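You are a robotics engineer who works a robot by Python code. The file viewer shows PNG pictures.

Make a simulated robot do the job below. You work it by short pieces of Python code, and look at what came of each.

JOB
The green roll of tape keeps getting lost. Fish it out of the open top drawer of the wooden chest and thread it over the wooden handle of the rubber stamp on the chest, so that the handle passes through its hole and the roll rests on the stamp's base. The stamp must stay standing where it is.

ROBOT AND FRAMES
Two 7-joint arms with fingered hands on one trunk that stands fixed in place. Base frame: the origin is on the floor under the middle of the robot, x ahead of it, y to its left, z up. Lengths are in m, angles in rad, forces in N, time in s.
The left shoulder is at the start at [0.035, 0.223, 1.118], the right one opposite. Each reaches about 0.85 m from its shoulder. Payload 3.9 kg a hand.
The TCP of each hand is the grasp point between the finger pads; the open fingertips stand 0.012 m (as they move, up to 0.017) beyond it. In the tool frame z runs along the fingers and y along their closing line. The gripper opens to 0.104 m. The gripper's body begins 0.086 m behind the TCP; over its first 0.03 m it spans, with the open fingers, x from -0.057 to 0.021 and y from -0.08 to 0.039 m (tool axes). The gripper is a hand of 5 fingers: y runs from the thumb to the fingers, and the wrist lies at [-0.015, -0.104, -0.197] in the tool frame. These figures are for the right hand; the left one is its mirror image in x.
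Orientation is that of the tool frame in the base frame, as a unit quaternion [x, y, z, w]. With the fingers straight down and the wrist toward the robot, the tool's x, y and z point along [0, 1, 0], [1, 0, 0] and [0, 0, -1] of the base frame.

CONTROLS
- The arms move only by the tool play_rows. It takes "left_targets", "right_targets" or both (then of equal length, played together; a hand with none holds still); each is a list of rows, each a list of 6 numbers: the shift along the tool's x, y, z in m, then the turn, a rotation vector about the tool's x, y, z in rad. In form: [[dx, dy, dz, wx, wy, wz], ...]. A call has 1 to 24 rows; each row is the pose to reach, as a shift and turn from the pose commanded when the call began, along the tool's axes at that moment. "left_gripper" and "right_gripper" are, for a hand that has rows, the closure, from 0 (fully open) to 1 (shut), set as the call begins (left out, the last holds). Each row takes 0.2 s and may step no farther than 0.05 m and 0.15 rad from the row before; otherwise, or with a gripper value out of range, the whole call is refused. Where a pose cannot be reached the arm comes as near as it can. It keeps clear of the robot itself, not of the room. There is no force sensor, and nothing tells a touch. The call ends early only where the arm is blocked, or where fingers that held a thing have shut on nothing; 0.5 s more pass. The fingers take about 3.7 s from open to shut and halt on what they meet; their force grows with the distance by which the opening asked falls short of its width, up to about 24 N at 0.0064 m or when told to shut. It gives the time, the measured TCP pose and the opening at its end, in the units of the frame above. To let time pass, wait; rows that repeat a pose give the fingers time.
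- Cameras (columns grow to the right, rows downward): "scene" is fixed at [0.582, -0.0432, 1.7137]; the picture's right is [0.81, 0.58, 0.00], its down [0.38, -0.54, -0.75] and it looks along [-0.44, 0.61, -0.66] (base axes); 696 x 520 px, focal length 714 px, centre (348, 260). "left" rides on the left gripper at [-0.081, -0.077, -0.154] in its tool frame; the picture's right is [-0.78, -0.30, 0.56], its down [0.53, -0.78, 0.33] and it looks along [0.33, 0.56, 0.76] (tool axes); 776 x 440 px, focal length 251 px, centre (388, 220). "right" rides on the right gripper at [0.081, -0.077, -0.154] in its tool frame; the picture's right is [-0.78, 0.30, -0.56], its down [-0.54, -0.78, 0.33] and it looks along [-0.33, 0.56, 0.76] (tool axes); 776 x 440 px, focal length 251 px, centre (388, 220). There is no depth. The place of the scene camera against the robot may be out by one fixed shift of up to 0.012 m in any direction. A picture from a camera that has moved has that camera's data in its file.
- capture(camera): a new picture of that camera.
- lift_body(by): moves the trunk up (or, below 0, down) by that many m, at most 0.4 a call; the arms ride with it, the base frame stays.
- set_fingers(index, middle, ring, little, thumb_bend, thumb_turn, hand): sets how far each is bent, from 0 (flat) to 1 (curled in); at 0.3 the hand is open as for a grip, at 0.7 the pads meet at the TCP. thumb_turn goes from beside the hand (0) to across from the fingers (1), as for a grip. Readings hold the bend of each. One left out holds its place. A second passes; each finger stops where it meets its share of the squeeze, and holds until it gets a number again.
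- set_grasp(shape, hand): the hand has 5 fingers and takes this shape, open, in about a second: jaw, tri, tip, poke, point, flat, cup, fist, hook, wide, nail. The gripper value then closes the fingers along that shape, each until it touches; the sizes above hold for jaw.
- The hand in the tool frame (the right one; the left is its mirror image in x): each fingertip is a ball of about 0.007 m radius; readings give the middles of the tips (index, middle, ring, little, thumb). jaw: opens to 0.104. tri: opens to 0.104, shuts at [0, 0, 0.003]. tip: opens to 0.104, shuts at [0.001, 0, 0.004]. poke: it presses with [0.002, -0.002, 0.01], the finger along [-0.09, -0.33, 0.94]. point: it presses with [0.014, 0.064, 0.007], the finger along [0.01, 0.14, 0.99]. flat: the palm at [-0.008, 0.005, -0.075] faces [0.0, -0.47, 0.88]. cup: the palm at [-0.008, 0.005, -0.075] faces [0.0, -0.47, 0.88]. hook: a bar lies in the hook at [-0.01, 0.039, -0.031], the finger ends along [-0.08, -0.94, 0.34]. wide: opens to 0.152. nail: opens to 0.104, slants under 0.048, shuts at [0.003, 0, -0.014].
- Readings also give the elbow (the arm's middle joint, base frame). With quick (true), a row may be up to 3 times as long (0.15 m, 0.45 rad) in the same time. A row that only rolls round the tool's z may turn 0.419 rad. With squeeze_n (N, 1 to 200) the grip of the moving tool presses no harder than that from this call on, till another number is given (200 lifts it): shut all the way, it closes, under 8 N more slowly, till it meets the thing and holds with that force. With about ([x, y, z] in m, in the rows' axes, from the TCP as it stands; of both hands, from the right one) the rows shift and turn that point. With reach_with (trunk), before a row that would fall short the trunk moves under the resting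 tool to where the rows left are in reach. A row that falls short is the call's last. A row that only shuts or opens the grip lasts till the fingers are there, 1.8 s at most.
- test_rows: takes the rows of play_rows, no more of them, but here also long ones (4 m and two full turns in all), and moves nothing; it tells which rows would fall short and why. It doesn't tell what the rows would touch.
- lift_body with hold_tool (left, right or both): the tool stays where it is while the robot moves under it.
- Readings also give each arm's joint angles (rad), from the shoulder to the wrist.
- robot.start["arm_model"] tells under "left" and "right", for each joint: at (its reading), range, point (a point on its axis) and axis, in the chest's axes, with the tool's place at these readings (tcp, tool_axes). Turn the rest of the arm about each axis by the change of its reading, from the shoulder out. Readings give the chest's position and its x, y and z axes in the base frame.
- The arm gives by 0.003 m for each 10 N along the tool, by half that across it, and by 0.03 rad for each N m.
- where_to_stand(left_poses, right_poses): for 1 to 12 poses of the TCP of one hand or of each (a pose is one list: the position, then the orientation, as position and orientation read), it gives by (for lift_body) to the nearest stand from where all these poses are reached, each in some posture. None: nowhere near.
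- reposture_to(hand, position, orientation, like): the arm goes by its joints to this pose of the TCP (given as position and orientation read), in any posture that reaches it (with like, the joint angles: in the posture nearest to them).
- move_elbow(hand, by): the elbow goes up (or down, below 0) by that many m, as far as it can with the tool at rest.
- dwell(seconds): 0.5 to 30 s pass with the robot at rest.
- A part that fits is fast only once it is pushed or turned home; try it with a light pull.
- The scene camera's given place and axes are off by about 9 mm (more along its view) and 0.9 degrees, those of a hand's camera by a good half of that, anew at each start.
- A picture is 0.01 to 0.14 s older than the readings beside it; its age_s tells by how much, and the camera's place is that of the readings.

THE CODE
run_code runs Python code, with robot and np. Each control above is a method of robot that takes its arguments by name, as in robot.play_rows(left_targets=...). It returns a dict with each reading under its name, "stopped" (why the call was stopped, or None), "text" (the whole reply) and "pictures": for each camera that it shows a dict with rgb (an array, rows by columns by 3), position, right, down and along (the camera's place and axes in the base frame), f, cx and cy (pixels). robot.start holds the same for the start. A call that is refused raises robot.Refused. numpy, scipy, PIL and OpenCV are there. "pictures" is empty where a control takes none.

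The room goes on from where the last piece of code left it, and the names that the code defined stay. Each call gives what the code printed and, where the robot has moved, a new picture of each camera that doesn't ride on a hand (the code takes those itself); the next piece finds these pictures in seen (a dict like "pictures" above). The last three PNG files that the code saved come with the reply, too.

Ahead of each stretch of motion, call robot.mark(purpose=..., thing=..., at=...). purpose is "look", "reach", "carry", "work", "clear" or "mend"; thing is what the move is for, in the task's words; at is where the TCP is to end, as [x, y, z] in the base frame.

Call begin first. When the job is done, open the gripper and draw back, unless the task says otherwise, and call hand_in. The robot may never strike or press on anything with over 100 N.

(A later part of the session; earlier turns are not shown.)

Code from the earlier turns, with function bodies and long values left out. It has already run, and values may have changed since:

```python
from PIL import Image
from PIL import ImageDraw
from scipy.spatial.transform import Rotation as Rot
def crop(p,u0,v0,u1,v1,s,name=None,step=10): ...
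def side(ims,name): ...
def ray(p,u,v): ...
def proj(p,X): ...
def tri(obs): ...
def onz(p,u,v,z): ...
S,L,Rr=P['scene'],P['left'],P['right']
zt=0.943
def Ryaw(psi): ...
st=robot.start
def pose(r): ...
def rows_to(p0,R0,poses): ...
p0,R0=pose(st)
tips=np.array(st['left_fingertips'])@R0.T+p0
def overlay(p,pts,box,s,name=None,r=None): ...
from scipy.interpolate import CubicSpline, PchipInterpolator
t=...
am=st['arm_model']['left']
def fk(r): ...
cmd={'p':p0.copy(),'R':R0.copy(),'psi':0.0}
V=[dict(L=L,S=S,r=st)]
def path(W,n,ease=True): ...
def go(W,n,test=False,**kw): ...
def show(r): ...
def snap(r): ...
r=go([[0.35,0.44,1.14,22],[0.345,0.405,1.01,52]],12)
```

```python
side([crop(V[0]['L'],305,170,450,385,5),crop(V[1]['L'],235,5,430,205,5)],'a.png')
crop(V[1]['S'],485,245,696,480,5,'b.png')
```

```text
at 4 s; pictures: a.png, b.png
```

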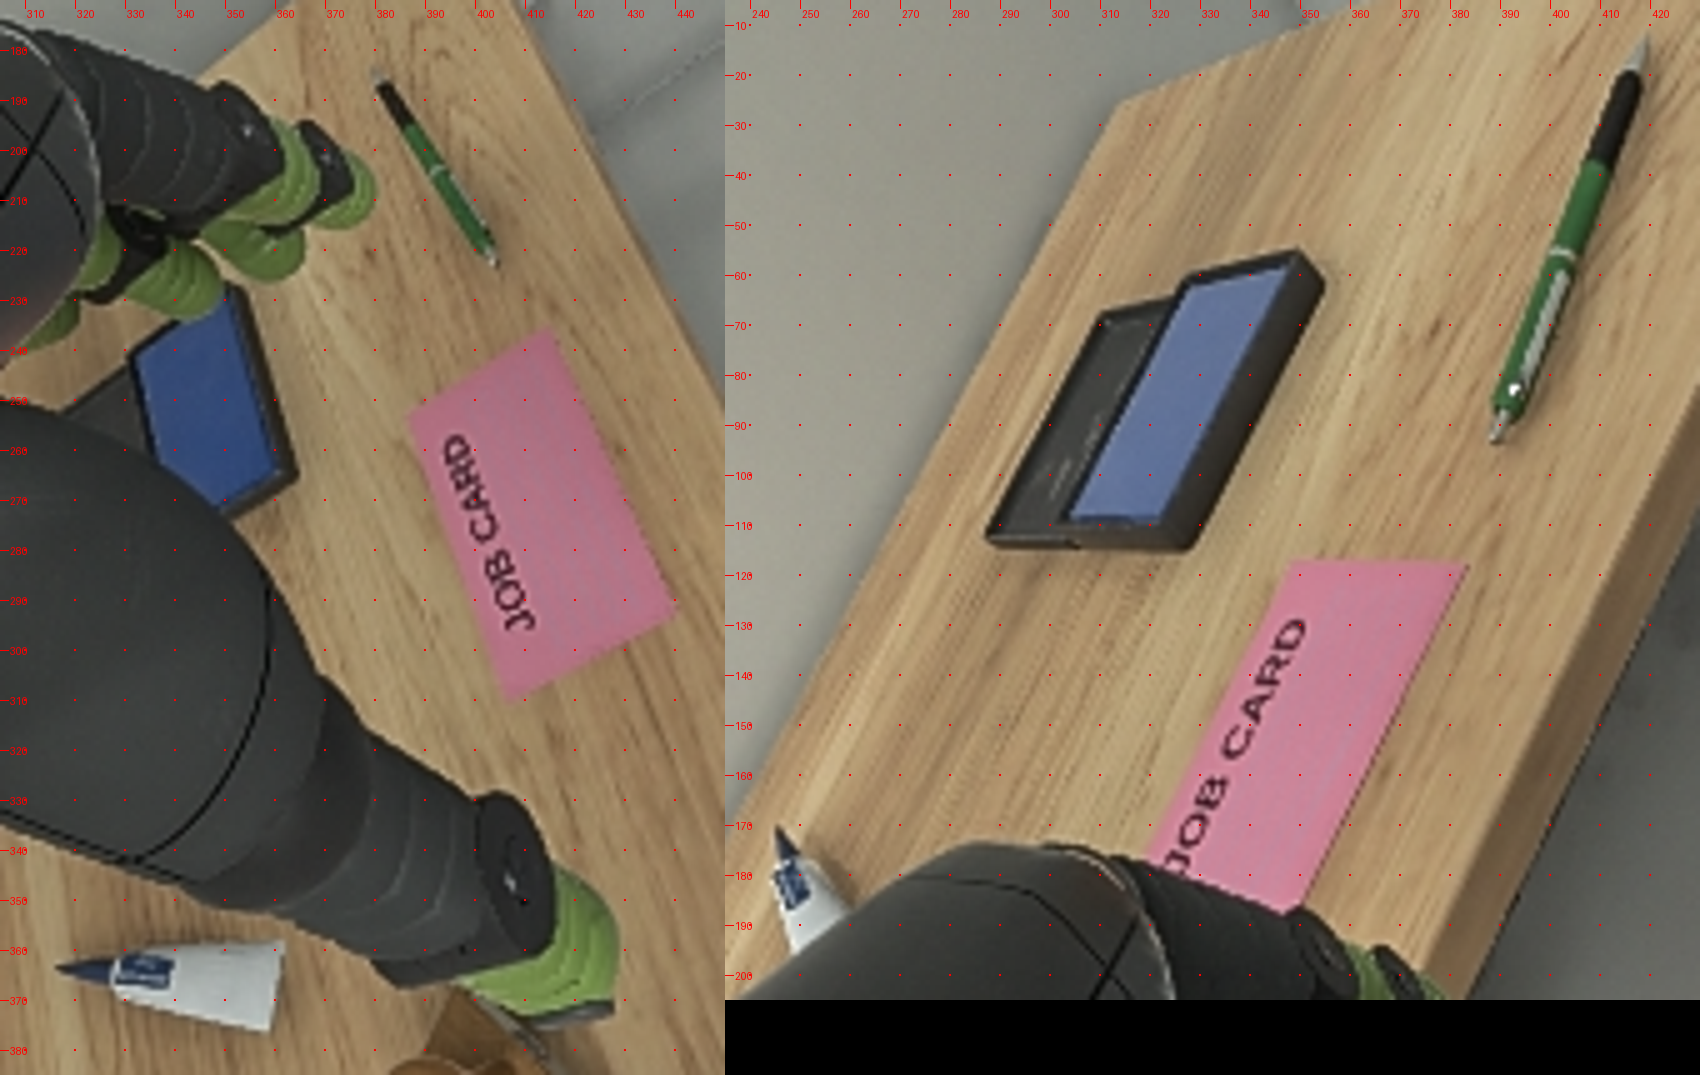

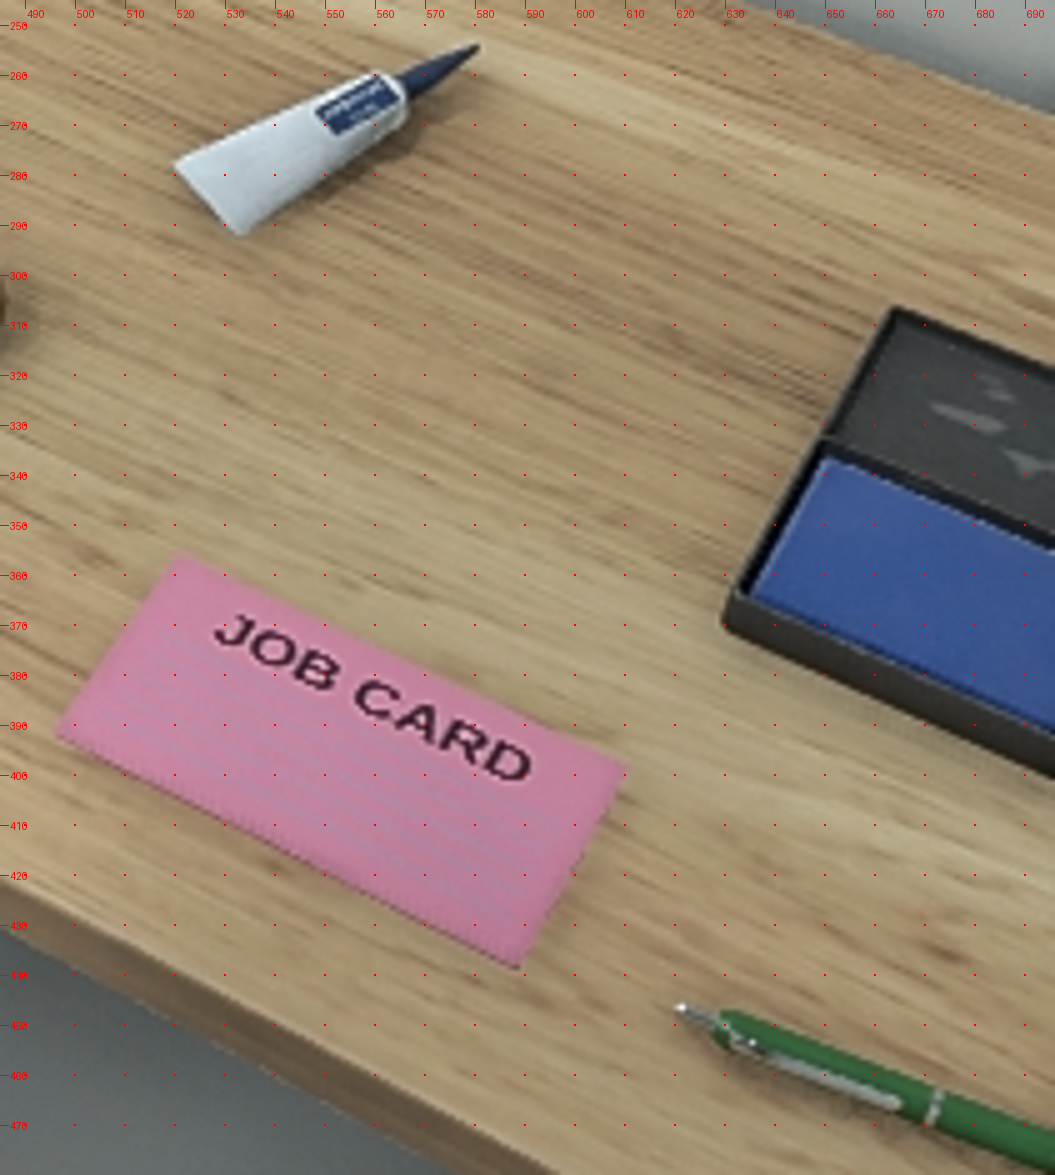

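```python
from scipy.optimize import least_squares
def c0(x,y): return (305+x/5,170+y/5)
def c1(x,y): return (235+(x-725)/5,5+y/5)
def cs(x,y): return (485+x/5,245+y/5)
O={
'card1':{'S':cs(179,550),0:c0(507,704)},
'card2':{'S':cs(628,767),0:c0(407,414),1:c1(1292,559)},
'card3':{'S':cs(519,968),0:c0(552,324),1:c1(1469,562)},
'card4':{'S':cs(53,734),0:c0(680,611)},
'gtip':{'S':cs(479,46),0:c0(55,968),1:c1(777,826)},
'g1':{'S':cs(173,164),0:c0(269,1032)},
'g2':{'S':cs(240,237),0:c0(285,940)},
'penend':{'S':cs(677,1007),0:c0(497,268),1:c1(1494,443)},
'penring':{'S':cs(935,1107),0:c0(437,171),1:c1(1562,255)},
'penblk':{0:c0(382,83),1:c1(1633,72)},
'pad':{0:c0(133,359),1:c1(1186,288)},
'roll':{'S':(383.6,451.0),0:(532.4,349.8),1:(405.0,321.5)},
'knob':{'S':(467.3,275.2),0:(390.2,393.8)},
}
planar=['card1','card2','card3','card4']
def cam(p,e,k=0,df=0):
    R=np.array([p['right'],p['down'],p['along']]).T
    U,_,Vt=np.linalg.svd(R);R=U@Vt
    R2=R@Rot.from_rotvec(e[:3]).as_matrix()
    q=dict(p);q.update(position=p['position']+R@e[3:6],right=R2[:,0],down=R2[:,1],along=R2[:,2],f=p['f']*(1+df),k=k)
    return q
def proj(p,X):
    d=np.array(X)-p['position']; z=d@p['along'];x=(d@p['right'])/z;y=(d@p['down'])/z
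    g=1+p.get('k',0)*(x*x+y*y)
    return np.stack([p['cx']+p['f']*x*g,p['cy']+p['f']*y*g],-1)
def ray(p,u,v):
    x=(u-p['cx'])/p['f'];y=(v-p['cy'])/p['f'];g=1
    for _ in range(10): g=1+p.get('k',0)*(x*x+y*y)/g**2
    d=np.array(p['along'])+np.array(p['right'])*x/g+np.array(p['down'])*y/g
    return np.array(p['position']),d/np.linalg.norm(d)
def tipsw(r):
    p,R=pose(r);return np.array(r['left_fingertips'])@R.T+p
TO=[('S',0,0,(511,262),1.5),('S',0,4,(412,217),1.5),(0,0,0,(372.5,208),2.5),(0,0,1,(358.5,219),2.5),(0,0,2,(342.5,226),2.5),(0,0,4,(417,360),4)]
def BA(sk=1e-5,verbose=True):
    names=list(O);nv=len(V)
    X0=np.array([tri([(S if k=='S' else V[k]['L'],*uv[:2]) for k,uv in O[n].items()])[0] for n in names])
    def un(x):
        C={'S':cam(S,x[:6],x[12])}
        for i in range(nv): C[i]=cam(V[i]['L'],x[6:12]+x[14+6*i:20+6*i],x[13])
        return C,dict(zip(names,x[14+6*nv:].reshape(-1,3)))
    def res(x):
        C,X=un(x)
        o=[x[:3]/0.009,x[3:6]/0.008,x[6:9]/0.005,x[9:12]/0.003,x[12:14]/sk,x[14:14+6*nv]/np.tile([.001]*3+[.0003]*3,nv)]
        for n in names:
            for k,uv in O[n].items(): o.append((proj(C[k],X[n])-uv[:2])/(uv[2] if len(uv)>2 else 0.35))
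        z=np.array([X[n][2] for n in planar]);o.append((z-z.mean())/0.0002)
        for k,i,j,uv,s in TO:o.append((proj(C[k],tipsw(V[i]['r'])[j])-uv)/s)
        return np.concatenate(o)
    s=least_squares(res,np.r_[np.zeros(14+6*nv),X0.ravel()],x_scale=0.001)
    C,X=un(s.x);sd=np.sqrt(np.diag(np.linalg.inv(s.jac.T@s.jac)))
    print('cost',s.cost,'\nS',s.x[:6],'\nL',s.x[6:12],sd[6:12],'k',s.x[12:14],sd[12:14])
    if verbose:
        for i,n in enumerate(names): print(n,X[n],sd[14+6*nv+3*i:][:3],{k:np.round(proj(C[k],X[n])-uv[:2],1).tolist() for k,uv in O[n].items()})
        print([np.round(proj(C[k],tipsw(V[i]['r'])[j])-uv,1).tolist() for k,i,j,uv,_ in TO])
    return C,X,s.x
C,X,xx=BA()
C2,X2,xx2=BA(0.05)
for CC,XX in [(C,X),(C2,X2)]:
    zt=XX['card1'][2]
    for k,u,v in [('S',476/2,574/2),('S',*cs(0,877)),('S',*cs(562,1174)),(0,789/2,292/2),(0,1090/2,878/2),(1,*c1(1700,378)),(1,*c1(1420,965)),(1,503/2,878/2)]:print(k,onz(CC[k],u,v,zt))
```

```text
cost 15.127634179269505 
S [ 0.0112 -0.0076 -0.0009  0.0026  0.0118  0.0092] 
L [-0.0013 -0.0027  0.0089  0.0013 -0.0027  0.0023] [0.0037 0.0027 0.0035 0.0011 0.0013 0.0015] k [0. 0.] [0. 0.]
card1 [0.3868 0.6346 0.952 ] [0.0011 0.0017 0.0022] {'S': [0.0, 0.2], 0: [-0.1, 0.2]}
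card2 [0.5145 0.6343 0.9521] [0.0012 0.0016 0.0022] {'S': [-0.0, -0.1], 0: [-0.2, 0.5], 1: [0.6, -0.1]}
card3 [0.5148 0.5574 0.952 ] [0.001  0.0014 0.0022] {'S': [-0.4, 0.1], 0: [-0.5, -0.1], 1: [-0.0, -0.3]}
card4 [0.3877 0.5566 0.952 ] [0.001  0.0014 0.0022] {'S': [-0.0, -0.1], 0: [0.0, -0.1]}
gtip [0.3741 0.8744 0.9645] [0.0019 0.0033 0.0029] {'S': [-0.0, -0.2], 0: [0.1, -0.1], 1: [0.1, 0.1]}
g1 [0.3184 0.7711 0.9603] [0.0015 0.0028 0.003 ] {'S': [0.1, -0.1], 0: [0.1, 0.0]}
g2 [0.3465 0.7609 0.9525] [0.0015 0.0027 0.0029] {'S': [-0.0, 0.0], 0: [-0.1, -0.0]}
penend [0.551  0.5683 0.9533] [0.0011 0.0016 0.0023] {'S': [0.0, 0.0], 0: [0.0, -0.1], 1: [-0.1, 0.0]}
penring [0.6109 0.5747 0.956 ] [0.0013 0.0017 0.0025] {'S': [0.1, -0.0], 0: [0.4, -0.1], 1: [-0.2, 0.0]}
penblk [0.6779 0.5851 0.9539] [0.0023 0.0022 0.0028] {0: [0.0, 0.0], 1: [0.0, -0.0]}
pad [0.6219 0.7649 0.9633] [0.0023 0.0031 0.0031] {0: [0.0, 0.1], 1: [0.0, -0.0]}
roll [0.2587 0.4928 0.7833] [0.0015 0.0017 0.0033] {'S': [0.1, 0.1], 0: [-0.2, -0.1], 1: [-0.1, 0.3]}
knob [0.2736 0.6755 1.012 ] [0.0013 0.002  0.0023] {'S': [0.1, -0.0], 0: [0.1, 0.0]}
[[1.0, 0.8], [1.6, 0.9], [0.5, -0.5], [-0.3, -1.2], [-0.2, -0.1], [1.2, -2.6]]
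cost 13.73550410548319 
S [ 0.009  -0.0072 -0.0002  0.0025  0.0101  0.0104] 
L [-0.0021 -0.0009  0.0081  0.0009 -0.0029  0.0021] [0.0038 0.0029 0.0035 0.0011 0.0013 0.0016] k [0.0088 0.0087] [0.0167 0.0056]
card1 [0.3867 0.6341 0.9519] [0.0011 0.0017 0.0023] {'S': [-0.1, 0.1], 0: [-0.1, 0.0]}
card2 [0.5141 0.6338 0.9519] [0.0013 0.0017 0.0023] {'S': [-0.0, -0.2], 0: [-0.2, 0.4], 1: [0.6, -0.1]}
card3 [0.5144 0.5571 0.9518] [0.0011 0.0014 0.0023] {'S': [-0.4, 0.1], 0: [-0.6, -0.2], 1: [0.0, -0.1]}
card4 [0.3876 0.5563 0.9518] [0.001  0.0014 0.0023] {'S': [-0.1, -0.1], 0: [-0.0, -0.2]}
gtip [0.3742 0.874  0.9632] [0.0019 0.0033 0.0031] {'S': [0.0, -0.1], 0: [0.0, -0.1], 1: [0.1, 0.0]}
g1 [0.3186 0.7708 0.9594] [0.0016 0.0029 0.0031] {'S': [0.1, -0.1], 0: [0.1, 0.0]}
g2 [0.3466 0.7608 0.9514] [0.0015 0.0027 0.0031] {'S': [-0.1, 0.1], 0: [-0.1, -0.0]}
penend [0.5504 0.5678 0.9535] [0.0013 0.0016 0.0024] {'S': [0.0, 0.0], 0: [0.0, -0.1], 1: [-0.1, 0.1]}
penring [0.6099 0.5742 0.956 ] [0.0017 0.0018 0.0025] {'S': [0.1, 0.0], 0: [0.4, 0.0], 1: [-0.2, 0.0]}
penblk [0.6766 0.585  0.9534] [0.0024 0.0022 0.0028] {0: [0.1, 0.3], 1: [0.0, -0.1]}
pad [0.6215 0.765  0.9621] [0.0024 0.0031 0.0032] {0: [0.1, 0.1], 1: [0.0, -0.1]}
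roll [0.2592 0.4924 0.7836] [0.0016 0.0017 0.0034] {'S': [0.2, 0.1], 0: [-0.1, -0.1], 1: [-0.1, 0.3]}
knob [0.2739 0.6751 1.0115] [0.0013 0.0021 0.0024] {'S': [0.1, -0.0], 0: [0.1, 0.0]}
[[1.2, 0.8], [1.5, 0.7], [0.5, -0.5], [-0.3, -1.3], [-0.2, -0.2], [1.3, -2.4]]
S [-0.0268  0.5091  0.952 ]
S [0.3979 0.5073 0.952 ]
S [0.5452 0.5083 0.952 ]
0 [0.7642 0.5103 0.952 ]
0 [0.1712 0.5111 0.952 ]
1 [0.5673 0.5071 0.952 ]
1 [0.4047 0.5077 0.952 ]
1 [0.0985 0.5197 0.952 ]
S [-0.026   0.509   0.9519]
S [0.3978 0.5071 0.9519]
S [0.5446 0.5083 0.9519]
0 [0.7633 0.5101 0.9519]
0 [0.1728 0.5112 0.9519]
1 [0.5671 0.5073 0.9519]
1 [0.4047 0.5078 0.9519]
1 [0.1011 0.5191 0.9519]
at 4 s; pictures: none, as the robot has not moved
```

```python
robot.mark(purpose='reach',thing='green roll of tape',at=[0.264,0.492,0.784])
r=go([[0.338,0.405,0.92,70],[0.305,0.425,0.85,79],[0.282,0.447,0.824,80]],12)
if r: snap(r)
```

```text
stopped None
clock: 6.5
left_position: [0.2814, 0.4471, 0.824]
left_orientation: [0.086, 0.996, 0.003, 0.002]
left_opening: 0.1037
left_shape: jaw
left_bend: [0.3, 0.3, 0.3, 0.3, 0.3, 0.97]
left_fingertips: [[-0.0057, 0.0588, 0.0031], [0.0116, 0.0595, 0.0031], [0.0282, 0.0603, -0.0001], [0.0431, 0.057, -0.0189], [-0.0004, -0.0596, 0.0027]]
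left_joint angles: [-0.304, 1.812, -0.15, 2.414, 0.846, -1.538, 2.478]
left_elbow: [0.0808, 0.5421, 1.18]
left joints allow a turn about the tool's z of: [6.283, -0.698]
trunk travel left (down, up): [-0.236, 0.155]
chest position: [-0.0038, 0.0031, 1.1207]
chest axes: [[0.9962, -0.0002, -0.0874], [0.0, 1.0, -0.002], [0.0874, 0.002, 0.9962]]
{'position': array([0.3486, 0.3557, 0.9774]), 'right': array([ 0.7148, -0.4217, -0.5578]), 'down': array([-0.6595, -0.6721, -0.3369]), 'along': array([-0.2328,  0.6087, -0.7586]), 'f': 251.1, 'cx': 388.0, 'cy': 220.0, 'age_s': 0.04}
at 7 s; pictures: scene, l.png
```

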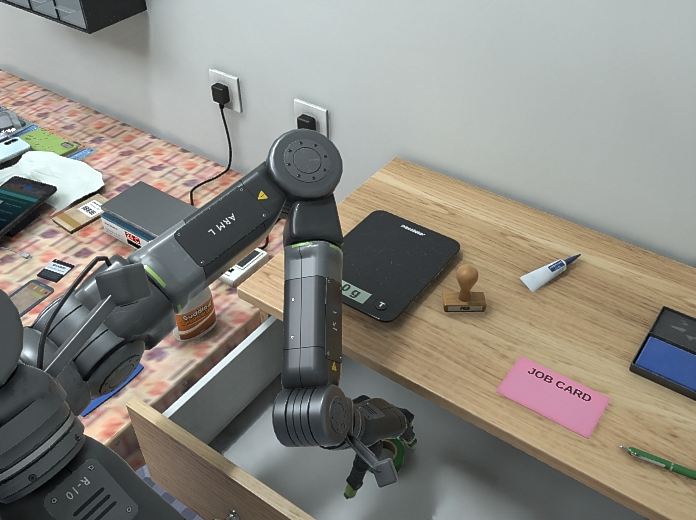

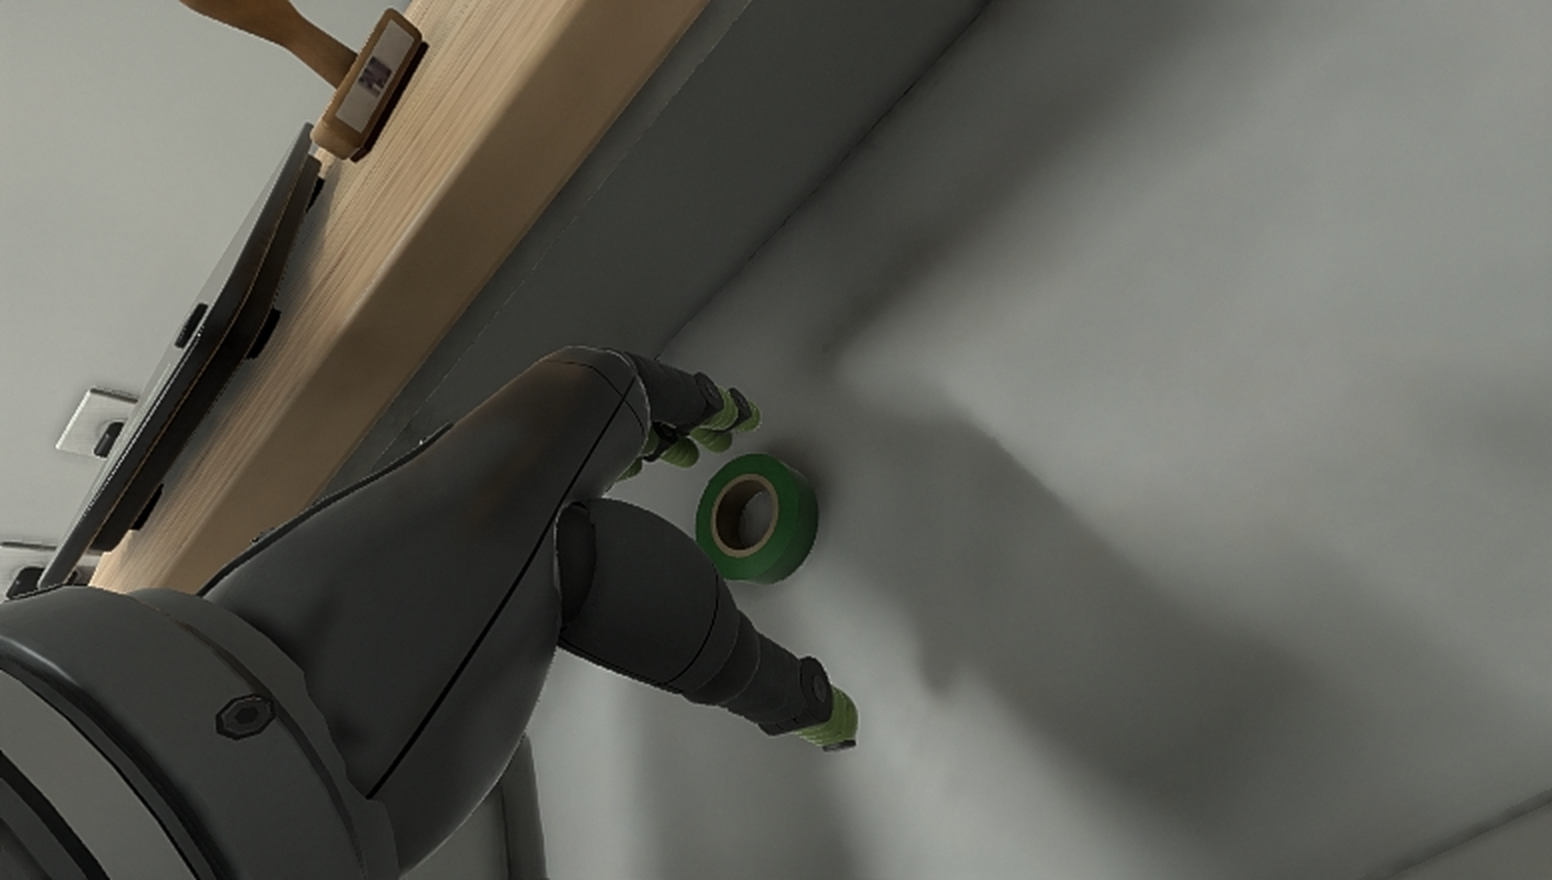

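```python
from scipy.ndimage import map_coordinates
def samp(p,uv):
    im=p['rgb'].astype(float)
    return np.stack([map_coordinates(im[...,c],[uv[...,1]-.5,uv[...,0]-.5],order=1) for c in range(3)],-1)
def circ(c,r,n=72,R=np.eye(3)):
    a=np.linspace(0,2*np.pi,n,endpoint=False)
    return np.array(c)+np.stack([r*np.cos(a),r*np.sin(a),0*a],-1)@R.T
def draw(p,curves,box,s,name=None,gain=1.0):
    q=dict(p);q['rgb']=np.clip(p['rgb']*gain,0,255).astype(np.uint8)
    im=crop(q,*box,s);d=ImageDraw.Draw(im)
    for cv in curves:
        for u,v in proj(p,cv).reshape(-1,2):
            x=(u-box[0])*s;y=(v-box[1])*s;d.ellipse([x-1,y-1,x+1,y+1],fill='yellow')
    if name: im.save(name)
    return im
O['roll'][2]=(372.6,258.0)
C,X,xx=BA(verbose=False);c=X['roll'];print(c,X['knob'],X['card1'])
def rollcurves(c,Ro=0.031,Ri=0.0172,Rc=0.0202,h=0.02,R=np.eye(3)):
    b=c-R[:,2]*h
    return [circ(c,Ro,R=R),circ(c,Ri,48,R),circ(c,Rc,48,R),circ(b,Ro,R=R),circ(b,Ri,48,R)]
side([draw(C[2],rollcurves(c),(340,218,420,298),10,gain=1.6),draw(C['S'],rollcurves(c),(355,425,415,485),13)],'a.png')
side([draw(C[1],rollcurves(c),(378,295,438,355),12,gain=1.2),draw(C[0],rollcurves(c),(502,320,562,380),12)],'b.png')
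crop(V[2]['L'],80,0,230,110,9,'c.png')
def ony(p,u,v,y):
    o,d=ray(p,u,v);return o+d*(y-o[1])/d[1]
print(ony(C[2],710/2,0,0.508),ony(C[2],320/2,497/2,0.508),ony(C[2],572/2,0,0.508),ony(C[2],300/2,395/2,0.508))
```

```text
cost 18.590420844581274 
S [ 0.0109 -0.0113 -0.0009  0.0048  0.0115  0.0074] 
L [-0.0051 -0.0024  0.007   0.0019 -0.004   0.0016] [0.0034 0.0026 0.0034 0.001  0.0011 0.0015] k [0. 0.] [0. 0.]
[0.2577 0.491  0.7838] [0.2724 0.6745 1.0121] [0.3858 0.6337 0.9519]
[0.3823 0.508  0.9292] [0.1965 0.508  0.9299] [0.3585 0.508  0.9501] [0.2337 0.508  0.949 ]
at 7 s; pictures: a.png, b.png, c.png
```

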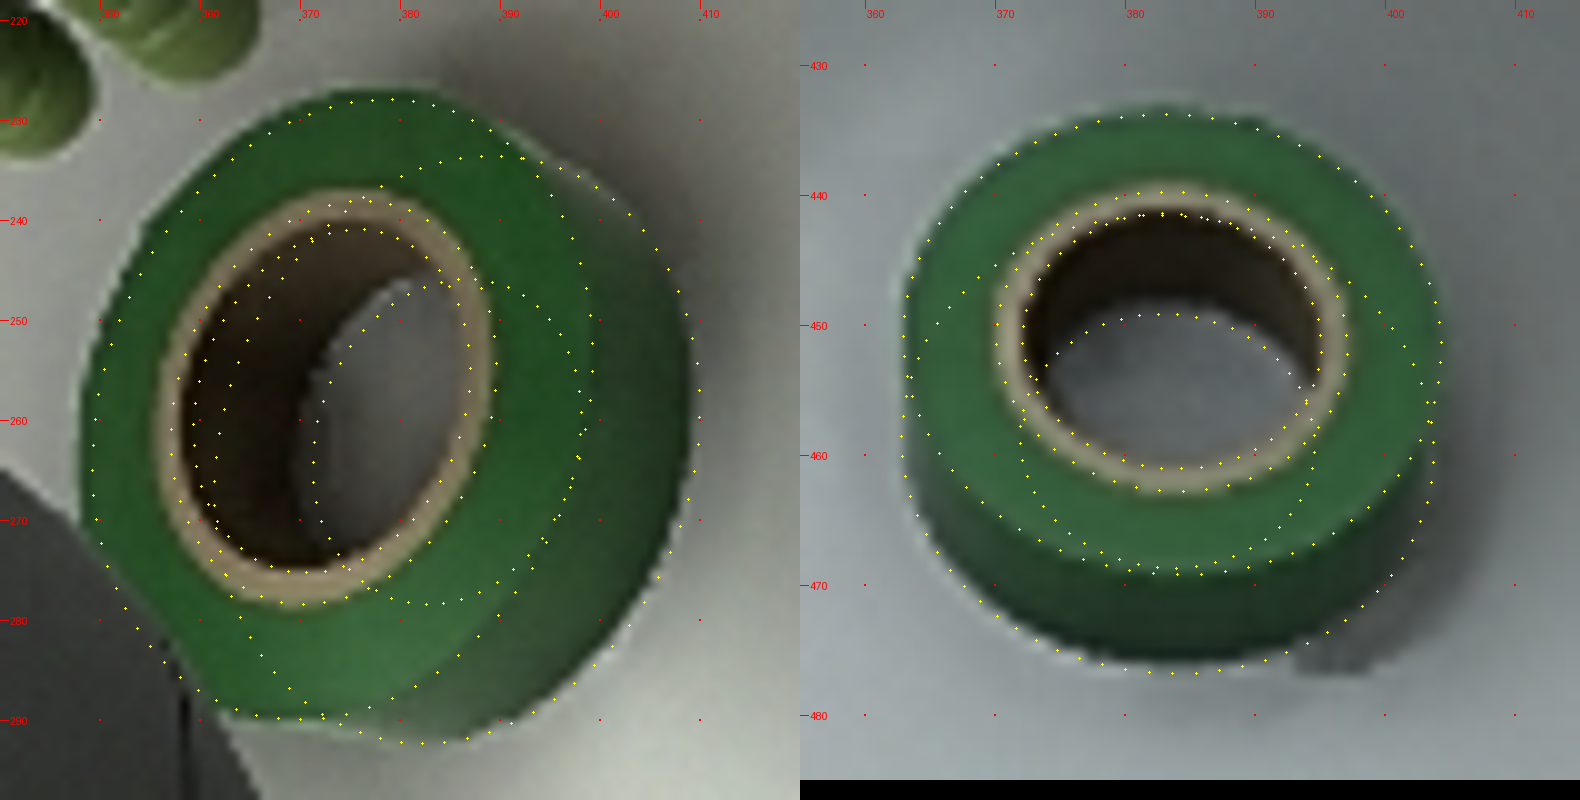

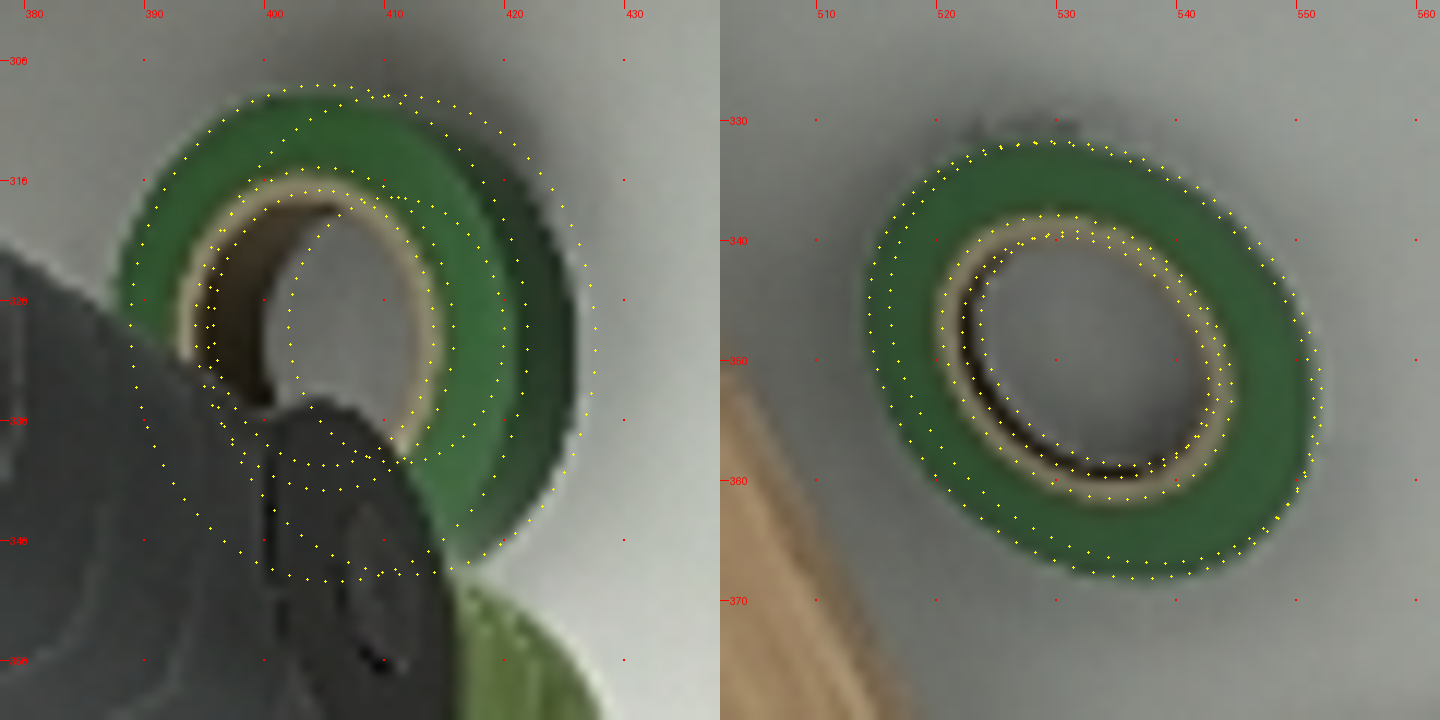

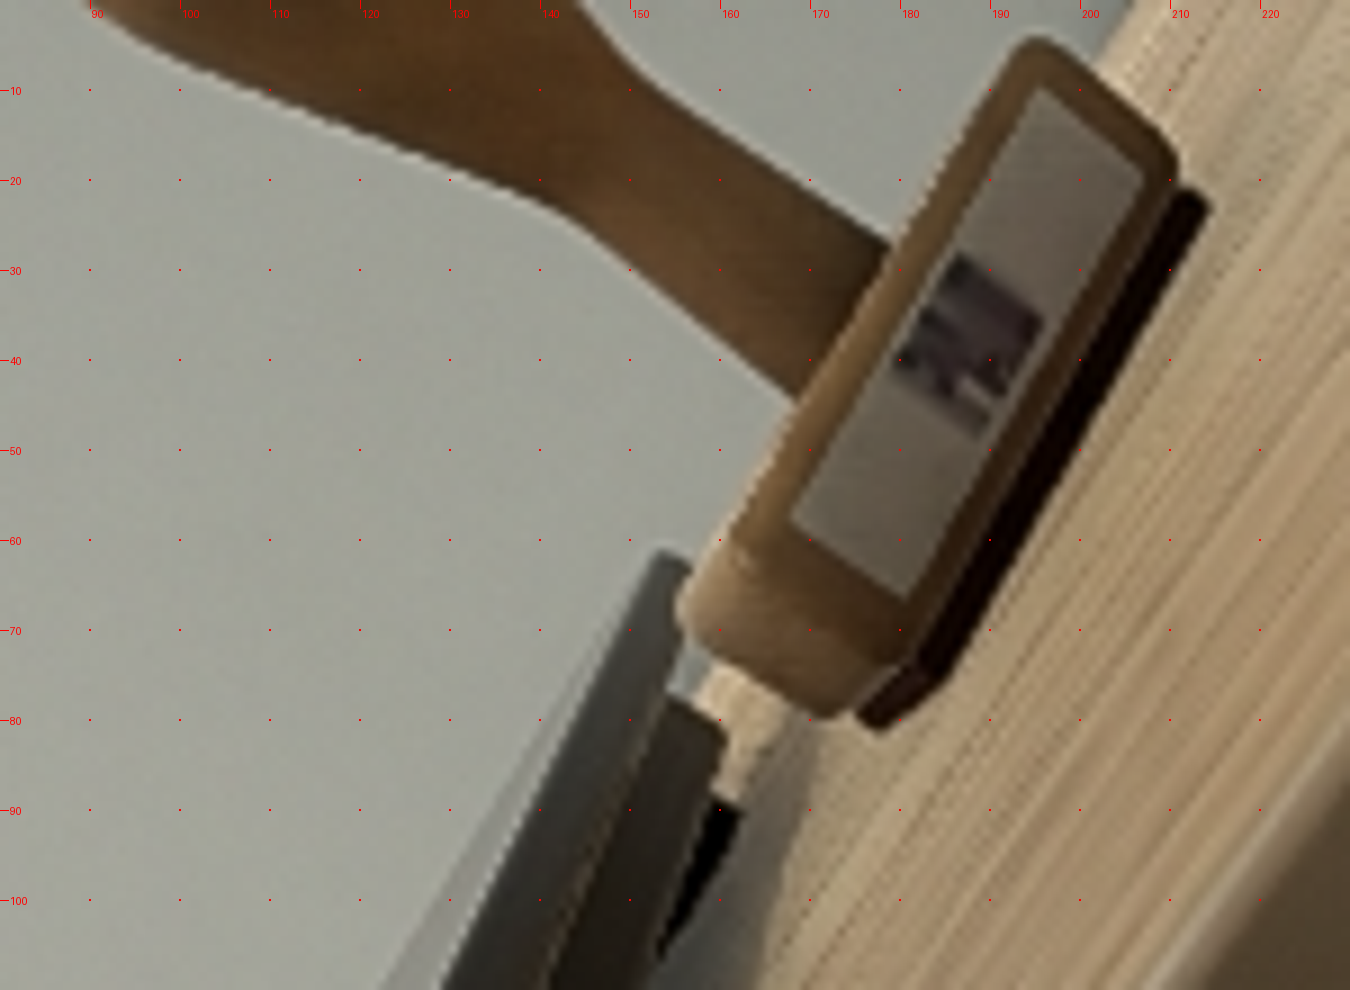

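```python
from scipy.optimize import minimize
def ringfit(p,c,rr=0.0189,R=np.eye(3),mask=None,free_r=True):
    a=np.linspace(0,2*np.pi,90,endpoint=False);c=np.array(c,float)
    for it in range(4):
        rs=np.linspace(rr-0.005,rr+0.005,61)
        D=np.stack([np.cos(a),np.sin(a),0*a],-1)@R.T
        uv=proj(p,c+rs[None,:,None]*D[:,None,:]);I=samp(p,uv)[...,0]
        base=np.maximum(I[:,-8:].mean(1),0)
        pk=I[:,15:46].max(1);ik=I[:,15:46].argmax(1)+15
        pts=[]
        for j in range(len(a)):
            if pk[j]-base[j]<25: continue
            if mask is not None and not mask(*uv[j,30]): continue
            th=(pk[j]+base[j])/2;k=ik[j]
            while k<60 and I[j,k]>th:k+=1
            if k>=60: continue
            ro=rs[k-1]+(rs[k]-rs[k-1])*(I[j,k-1]-th)/(I[j,k-1]-I[j,k])
            pts.append([ro*np.cos(a[j]),ro*np.sin(a[j])])
        pts=np.array(pts)
        s=least_squares(lambda x:np.hypot(pts[:,0]-x[0],pts[:,1]-x[1])-x[2],[0,0,0.02],loss='soft_l1',f_scale=0.0002)
        c=c+R@np.r_[s.x[:2],0]
    return c,s.x[2],len(pts),np.std(s.fun)
for k in ['S',0,1,2]:
    m=(lambda u,v:v<323 or (u>411 and v<330)) if k==1 else None
    cc,ro,n,sd=ringfit(C[k],c,mask=m);uv=proj(C[k],cc);print(k,cc,ro,n,sd,uv)
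    O['roll'][k]=(*uv,0.15)
O['lab1']={'S':(447.8,306.0,0.6),2:(80+789/9,519/9,0.6)}
O['lab2']={'S':(483.0,305.8,0.6),2:(80+1040/9,83/9,0.6)}
C,X,xx=BA();c=X['roll']
for k in ['S',0,1,2]:
    m=(lambda u,v:v<323 or (u>411 and v<330)) if k==1 else None
    print(k,ringfit(C[k],c,mask=m))
C2,X2,_=BA(0.05,False);print(X2['roll'],X2['knob'])
```

```text
S [0.2575 0.4913 0.7838] 0.02064687708496976 90 0.00017435057576348795 [383.5805 450.9013]
0 [0.2578 0.4914 0.7838] 0.020709590770714197 90 0.0001569152410035253 [532.0531 349.6649]
1 [0.2551 0.4925 0.7838] 0.020943413057142656 52 0.0001729699162193582 [403.3969 323.1845]
2 [0.257  0.4924 0.7838] 0.021074434876815075 90 0.0001346091735880632 [371.683  257.1417]
cost 14.157327357979232 
S [ 0.0068 -0.0112  0.0032  0.0062  0.0079  0.0143] 
L [-0.0006  0.0028  0.0036  0.0003 -0.0027  0.0026] [0.0032 0.0024 0.0033 0.0009 0.001  0.0014] k [0. 0.] [0. 0.]
card1 [0.3861 0.631  0.9538] [0.001  0.0014 0.0019] {'S': [-0.0, 0.1], 0: [-0.1, 0.1]}
card2 [0.5129 0.6305 0.9538] [0.001  0.0013 0.0019] {'S': [-0.1, -0.1], 0: [-0.1, 0.3], 1: [0.4, -0.2]}
card3 [0.5133 0.5546 0.9538] [0.0009 0.0012 0.0019] {'S': [-0.3, 0.2], 0: [-0.4, -0.1], 1: [-0.1, -0.2]}
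card4 [0.3871 0.5539 0.9538] [0.0009 0.0012 0.0019] {'S': [-0.0, 0.0], 0: [-0.0, -0.0]}
gtip [0.3734 0.871  0.9627] [0.0017 0.0028 0.0026] {'S': [0.1, -0.1], 0: [0.1, -0.1], 1: [-0.1, 0.2]}
g1 [0.318  0.7676 0.9601] [0.0014 0.0025 0.0027] {'S': [0.0, -0.0], 0: [0.1, 0.0]}
g2 [0.346  0.7572 0.9526] [0.0013 0.0024 0.0027] {'S': [-0.1, 0.1], 0: [-0.1, -0.0]}
penend [0.5491 0.5652 0.9555] [0.0009 0.0013 0.0021] {'S': [0.1, -0.0], 0: [0.1, -0.1], 1: [-0.1, 0.1]}
penring [0.6084 0.5716 0.9581] [0.001  0.0015 0.0022] {'S': [0.2, -0.2], 0: [0.5, -0.1], 1: [0.0, 0.1]}
penblk [0.6742 0.5819 0.9569] [0.0021 0.002  0.0025] {0: [0.0, 0.0], 1: [0.0, -0.0]}
pad [0.6191 0.7605 0.9643] [0.0021 0.0027 0.0028] {0: [0.0, 0.0], 1: [0.0, -0.0]}
roll [0.259  0.489  0.7888] [0.0012 0.0012 0.0023] {'S': [-0.0, -0.0], 0: [-0.0, -0.0], 1: [0.1, 0.0], 2: [-0.0, -0.0]}
knob [0.2736 0.6728 1.0123] [0.0011 0.0018 0.0021] {'S': [-0.0, 0.0], 0: [-0.1, -0.0]}
lab1 [0.2624 0.6464 0.9651] [0.0012 0.0019 0.0017] {'S': [0.6, 0.2], 2: [-0.2, 0.3]}
lab2 [0.3029 0.6761 0.9652] [0.0012 0.002  0.0018] {'S': [-0.1, -0.0], 2: [0.0, -0.0]}
[[1.3, 0.9], [1.0, 0.8], [0.4, -0.2], [-0.5, -1.0], [-0.5, 0.0], [1.0, -1.9]]
S (array([0.259 , 0.489 , 0.7888]), np.float64(0.02040816189637951), 90, np.float64(0.0001659144138720777))
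0 (array([0.2589, 0.4889, 0.7888]), np.float64(0.020502633058478752), 90, np.float64(0.0001556460474474449))
1 (array([0.259 , 0.4892, 0.7888]), np.float64(0.020512475237271035), 52, np.float64(0.00016918515149209778))
2 (array([0.259 , 0.4889, 0.7888]), np.float64(0.02040986430427901), 90, np.float64(0.000124422636215053))
cost 13.606213473464354 
S [ 0.006  -0.011   0.0037  0.0061  0.0073  0.0148] 
L [-0.0013  0.0039  0.0033 -0.0001 -0.0029  0.0026] [0.0032 0.0026 0.0033 0.001  0.0011 0.0015] k [0.0089 0.0042] [0.0146 0.005 ]
[0.2591 0.4888 0.7891] [0.2737 0.6726 1.012 ]
at 7 s; pictures: none, as the robot has not moved
```

```python
for u,v in [(905,130),(920,175),(925,192),(965,228),(1000,262),(1030,295),(1075,400)]:
    print([ (R0.T@(ony(C['S'],u/2,v/2,p0[1]+dx)-p0)).round(3).tolist() for dx in (0.02,0.04)])
print(ony(C[2],710/2,0,0.505),ony(C[2],320/2,497/2,0.505))
zt=X['card1'][2]
for k,u,v in [('S',476/2,574/2),('S',*cs(0,877)),(0,1090/2,878/2),(1,*c1(1420,965))]:print(k,onz(C[k],u,v,zt))
```

```text
[[0.02, -0.04, -0.169], [0.04, -0.05, -0.158]]
[[0.02, -0.03, -0.149], [0.04, -0.04, -0.138]]
[[0.02, -0.027, -0.142], [0.04, -0.037, -0.13]]
[[0.02, -0.004, -0.13], [0.04, -0.013, -0.118]]
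[[0.02, 0.015, -0.119], [0.04, 0.007, -0.106]]
[[0.02, 0.032, -0.107], [0.04, 0.024, -0.094]]
[[0.02, 0.063, -0.06], [0.04, 0.056, -0.045]]
[0.3796 0.505  0.9304] [0.1983 0.505  0.9298]
S [-0.0252  0.5079  0.9538]
S [0.3971 0.5054 0.9538]
0 [0.1718 0.5084 0.9538]
1 [0.4046 0.5049 0.9538]
at 7 s; pictures: none, as the robot has not moved
```

```python
robot.mark(purpose='reach',thing='green roll of tape',at=[0.264,0.488,0.7885])
r=go([[0.268,0.477,0.809,80],[0.2642,0.488,0.7885,80]],7)
if r:
    snap(r)
    C[3]=cam(V[3]['L'],xx[6:12])
    draw(C[3],rollcurves(c,Ro=0.0311,h=0.019),(330,190,450,390),5,'a.png',gain=1.5)
```

```text
stopped None
clock: 8.3
left_position: [0.2631, 0.4883, 0.7901]
left_orientation: [0.086, 0.996, 0.003, 0.001]
left_opening: 0.1037
left_shape: jaw
left_bend: [0.3, 0.3, 0.3, 0.3, 0.3, 0.97]
left_fingertips: [[-0.0057, 0.0588, 0.0031], [0.0116, 0.0595, 0.0031], [0.0282, 0.0603, -0.0001], [0.0431, 0.057, -0.0189], [-0.0004, -0.0596, 0.0027]]
left_joint angles: [-0.176, 1.864, -0.489, 2.334, 0.712, -1.321, 2.515]
left_elbow: [0.0734, 0.5388, 1.1975]
left joints allow a turn about the tool's z of: [1.571, -1.047]
trunk travel left (down, up): [-0.236, 0.155]
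chest position: [-0.0039, 0.0033, 1.1207]
chest axes: [[0.9962, -0.0002, -0.0873], [0.0, 1.0, -0.0022], [0.0873, 0.0022, 0.9962]]
{'position': array([0.3311, 0.3983, 0.9422]), 'right': array([ 0.7147, -0.4215, -0.5583]), 'down': array([-0.6594, -0.6722, -0.3367]), 'along': array([-0.2333,  0.6087, -0.7582]), 'f': 251.1, 'cx': 388.0, 'cy': 220.0, 'age_s': 0.046}
at 8 s; pictures: scene, l.png, a.png
```

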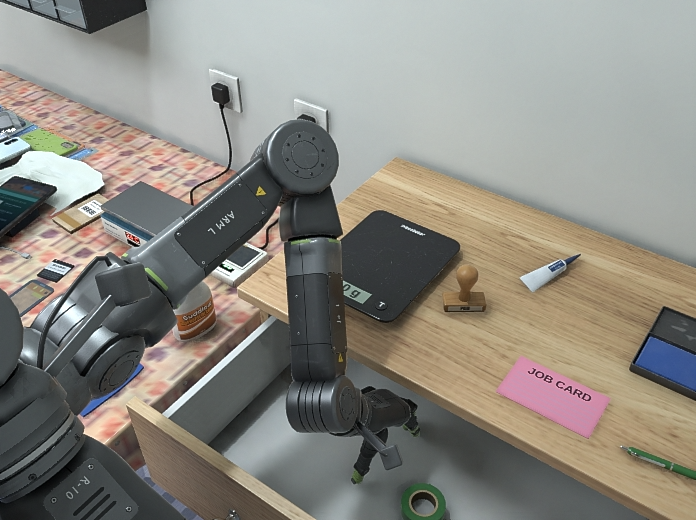

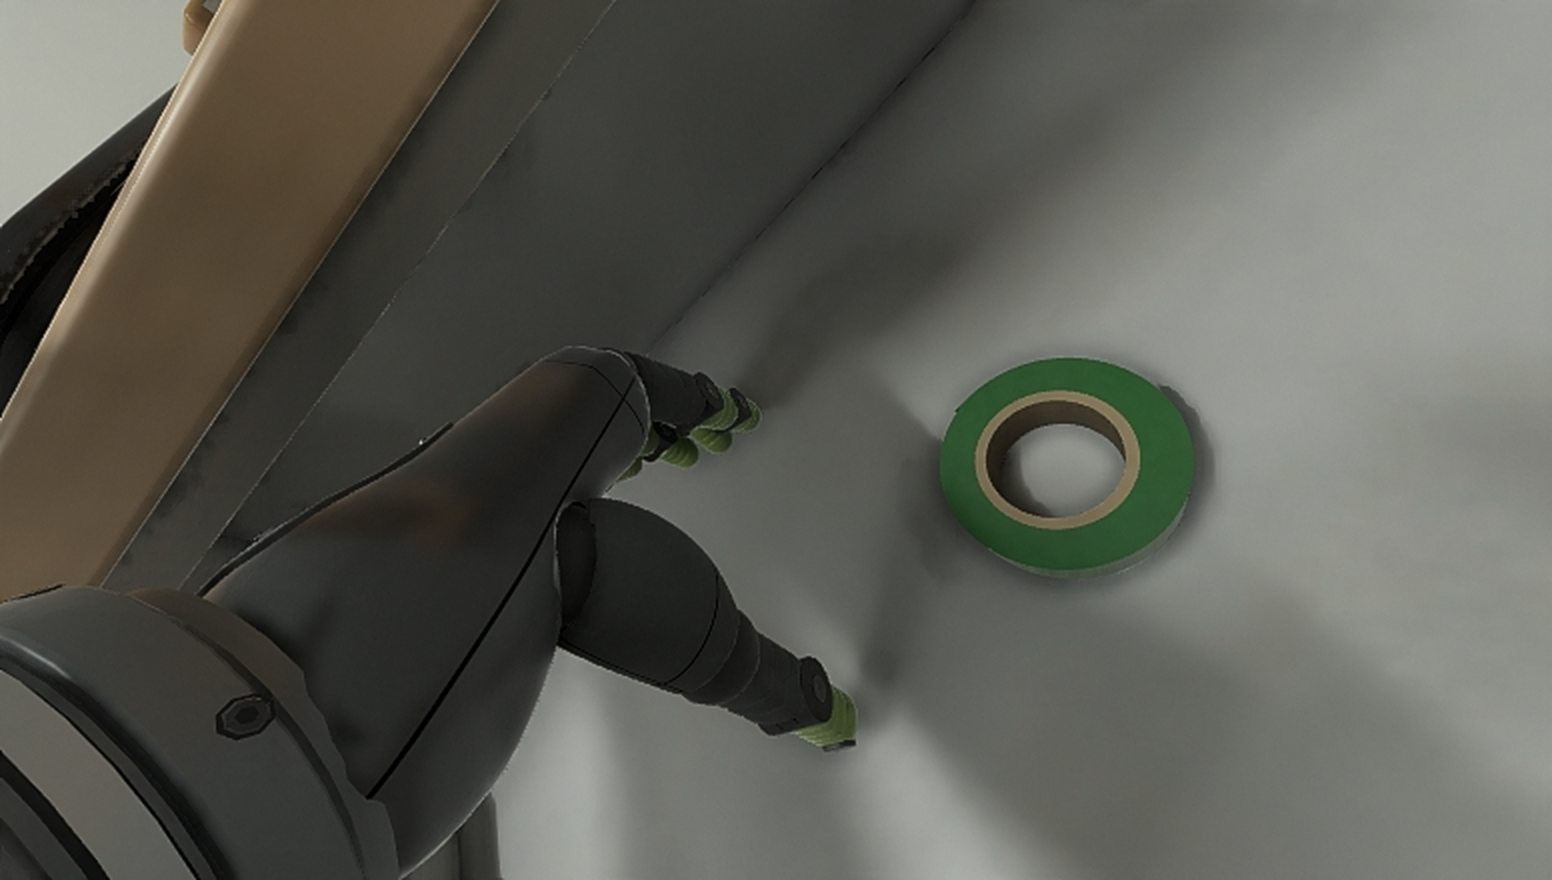

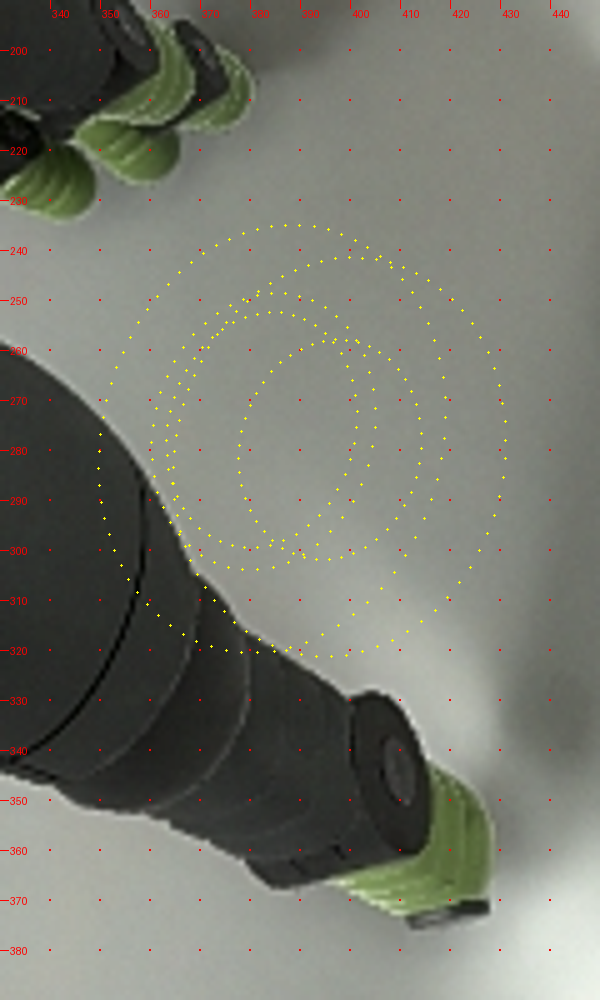

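```python
l2=robot.capture(camera='left');print(l2['text']);l2=cam(l2['pictures']['left'],xx[6:12])
S3=cam(V[3]['S'],xx[:6])
c2=onz(C[3],1055/2,459/2,c[2])
for p in [C[3],l2,S3]: print(ringfit(p,c2))
O['roll2']={'S':(*proj(S3,ringfit(S3,c2)[0]),0.15),3:(*proj(C[3],ringfit(C[3],c2)[0]),0.15)}
C,X,xx=BA(verbose=False);c2=X['roll2'];print(c2,X['roll'])
side([draw(C[3],rollcurves(c2,Ro=0.0311,h=0.019),(460,170,610,300),6,gain=1.3),crop(V[3]['S'],430,255,500,325,10)],'a.png')
```

```text
taken
(array([0.3517, 0.4513, 0.7888]), np.float64(0.020386952111834163), 90, np.float64(4.981787811953446e-05))
(array([0.3517, 0.4513, 0.7888]), np.float64(0.020387525668310476), 90, np.float64(4.975880068611057e-05))
(array([0.3514, 0.4507, 0.7888]), np.float64(0.020451164751737704), 90, np.float64(0.00012952022235740245))
cost 14.59002838855152 
S [ 0.0071 -0.011   0.0031  0.0061  0.0082  0.0145] 
L [ 0.0009  0.0028  0.0039  0.0002 -0.0024  0.0023] [0.0027 0.0024 0.0032 0.0009 0.001  0.0014] k [0. 0.] [0. 0.]
[0.3515 0.4508 0.7891] [0.2592 0.4889 0.7893]
at 8 s; pictures: a.png
```

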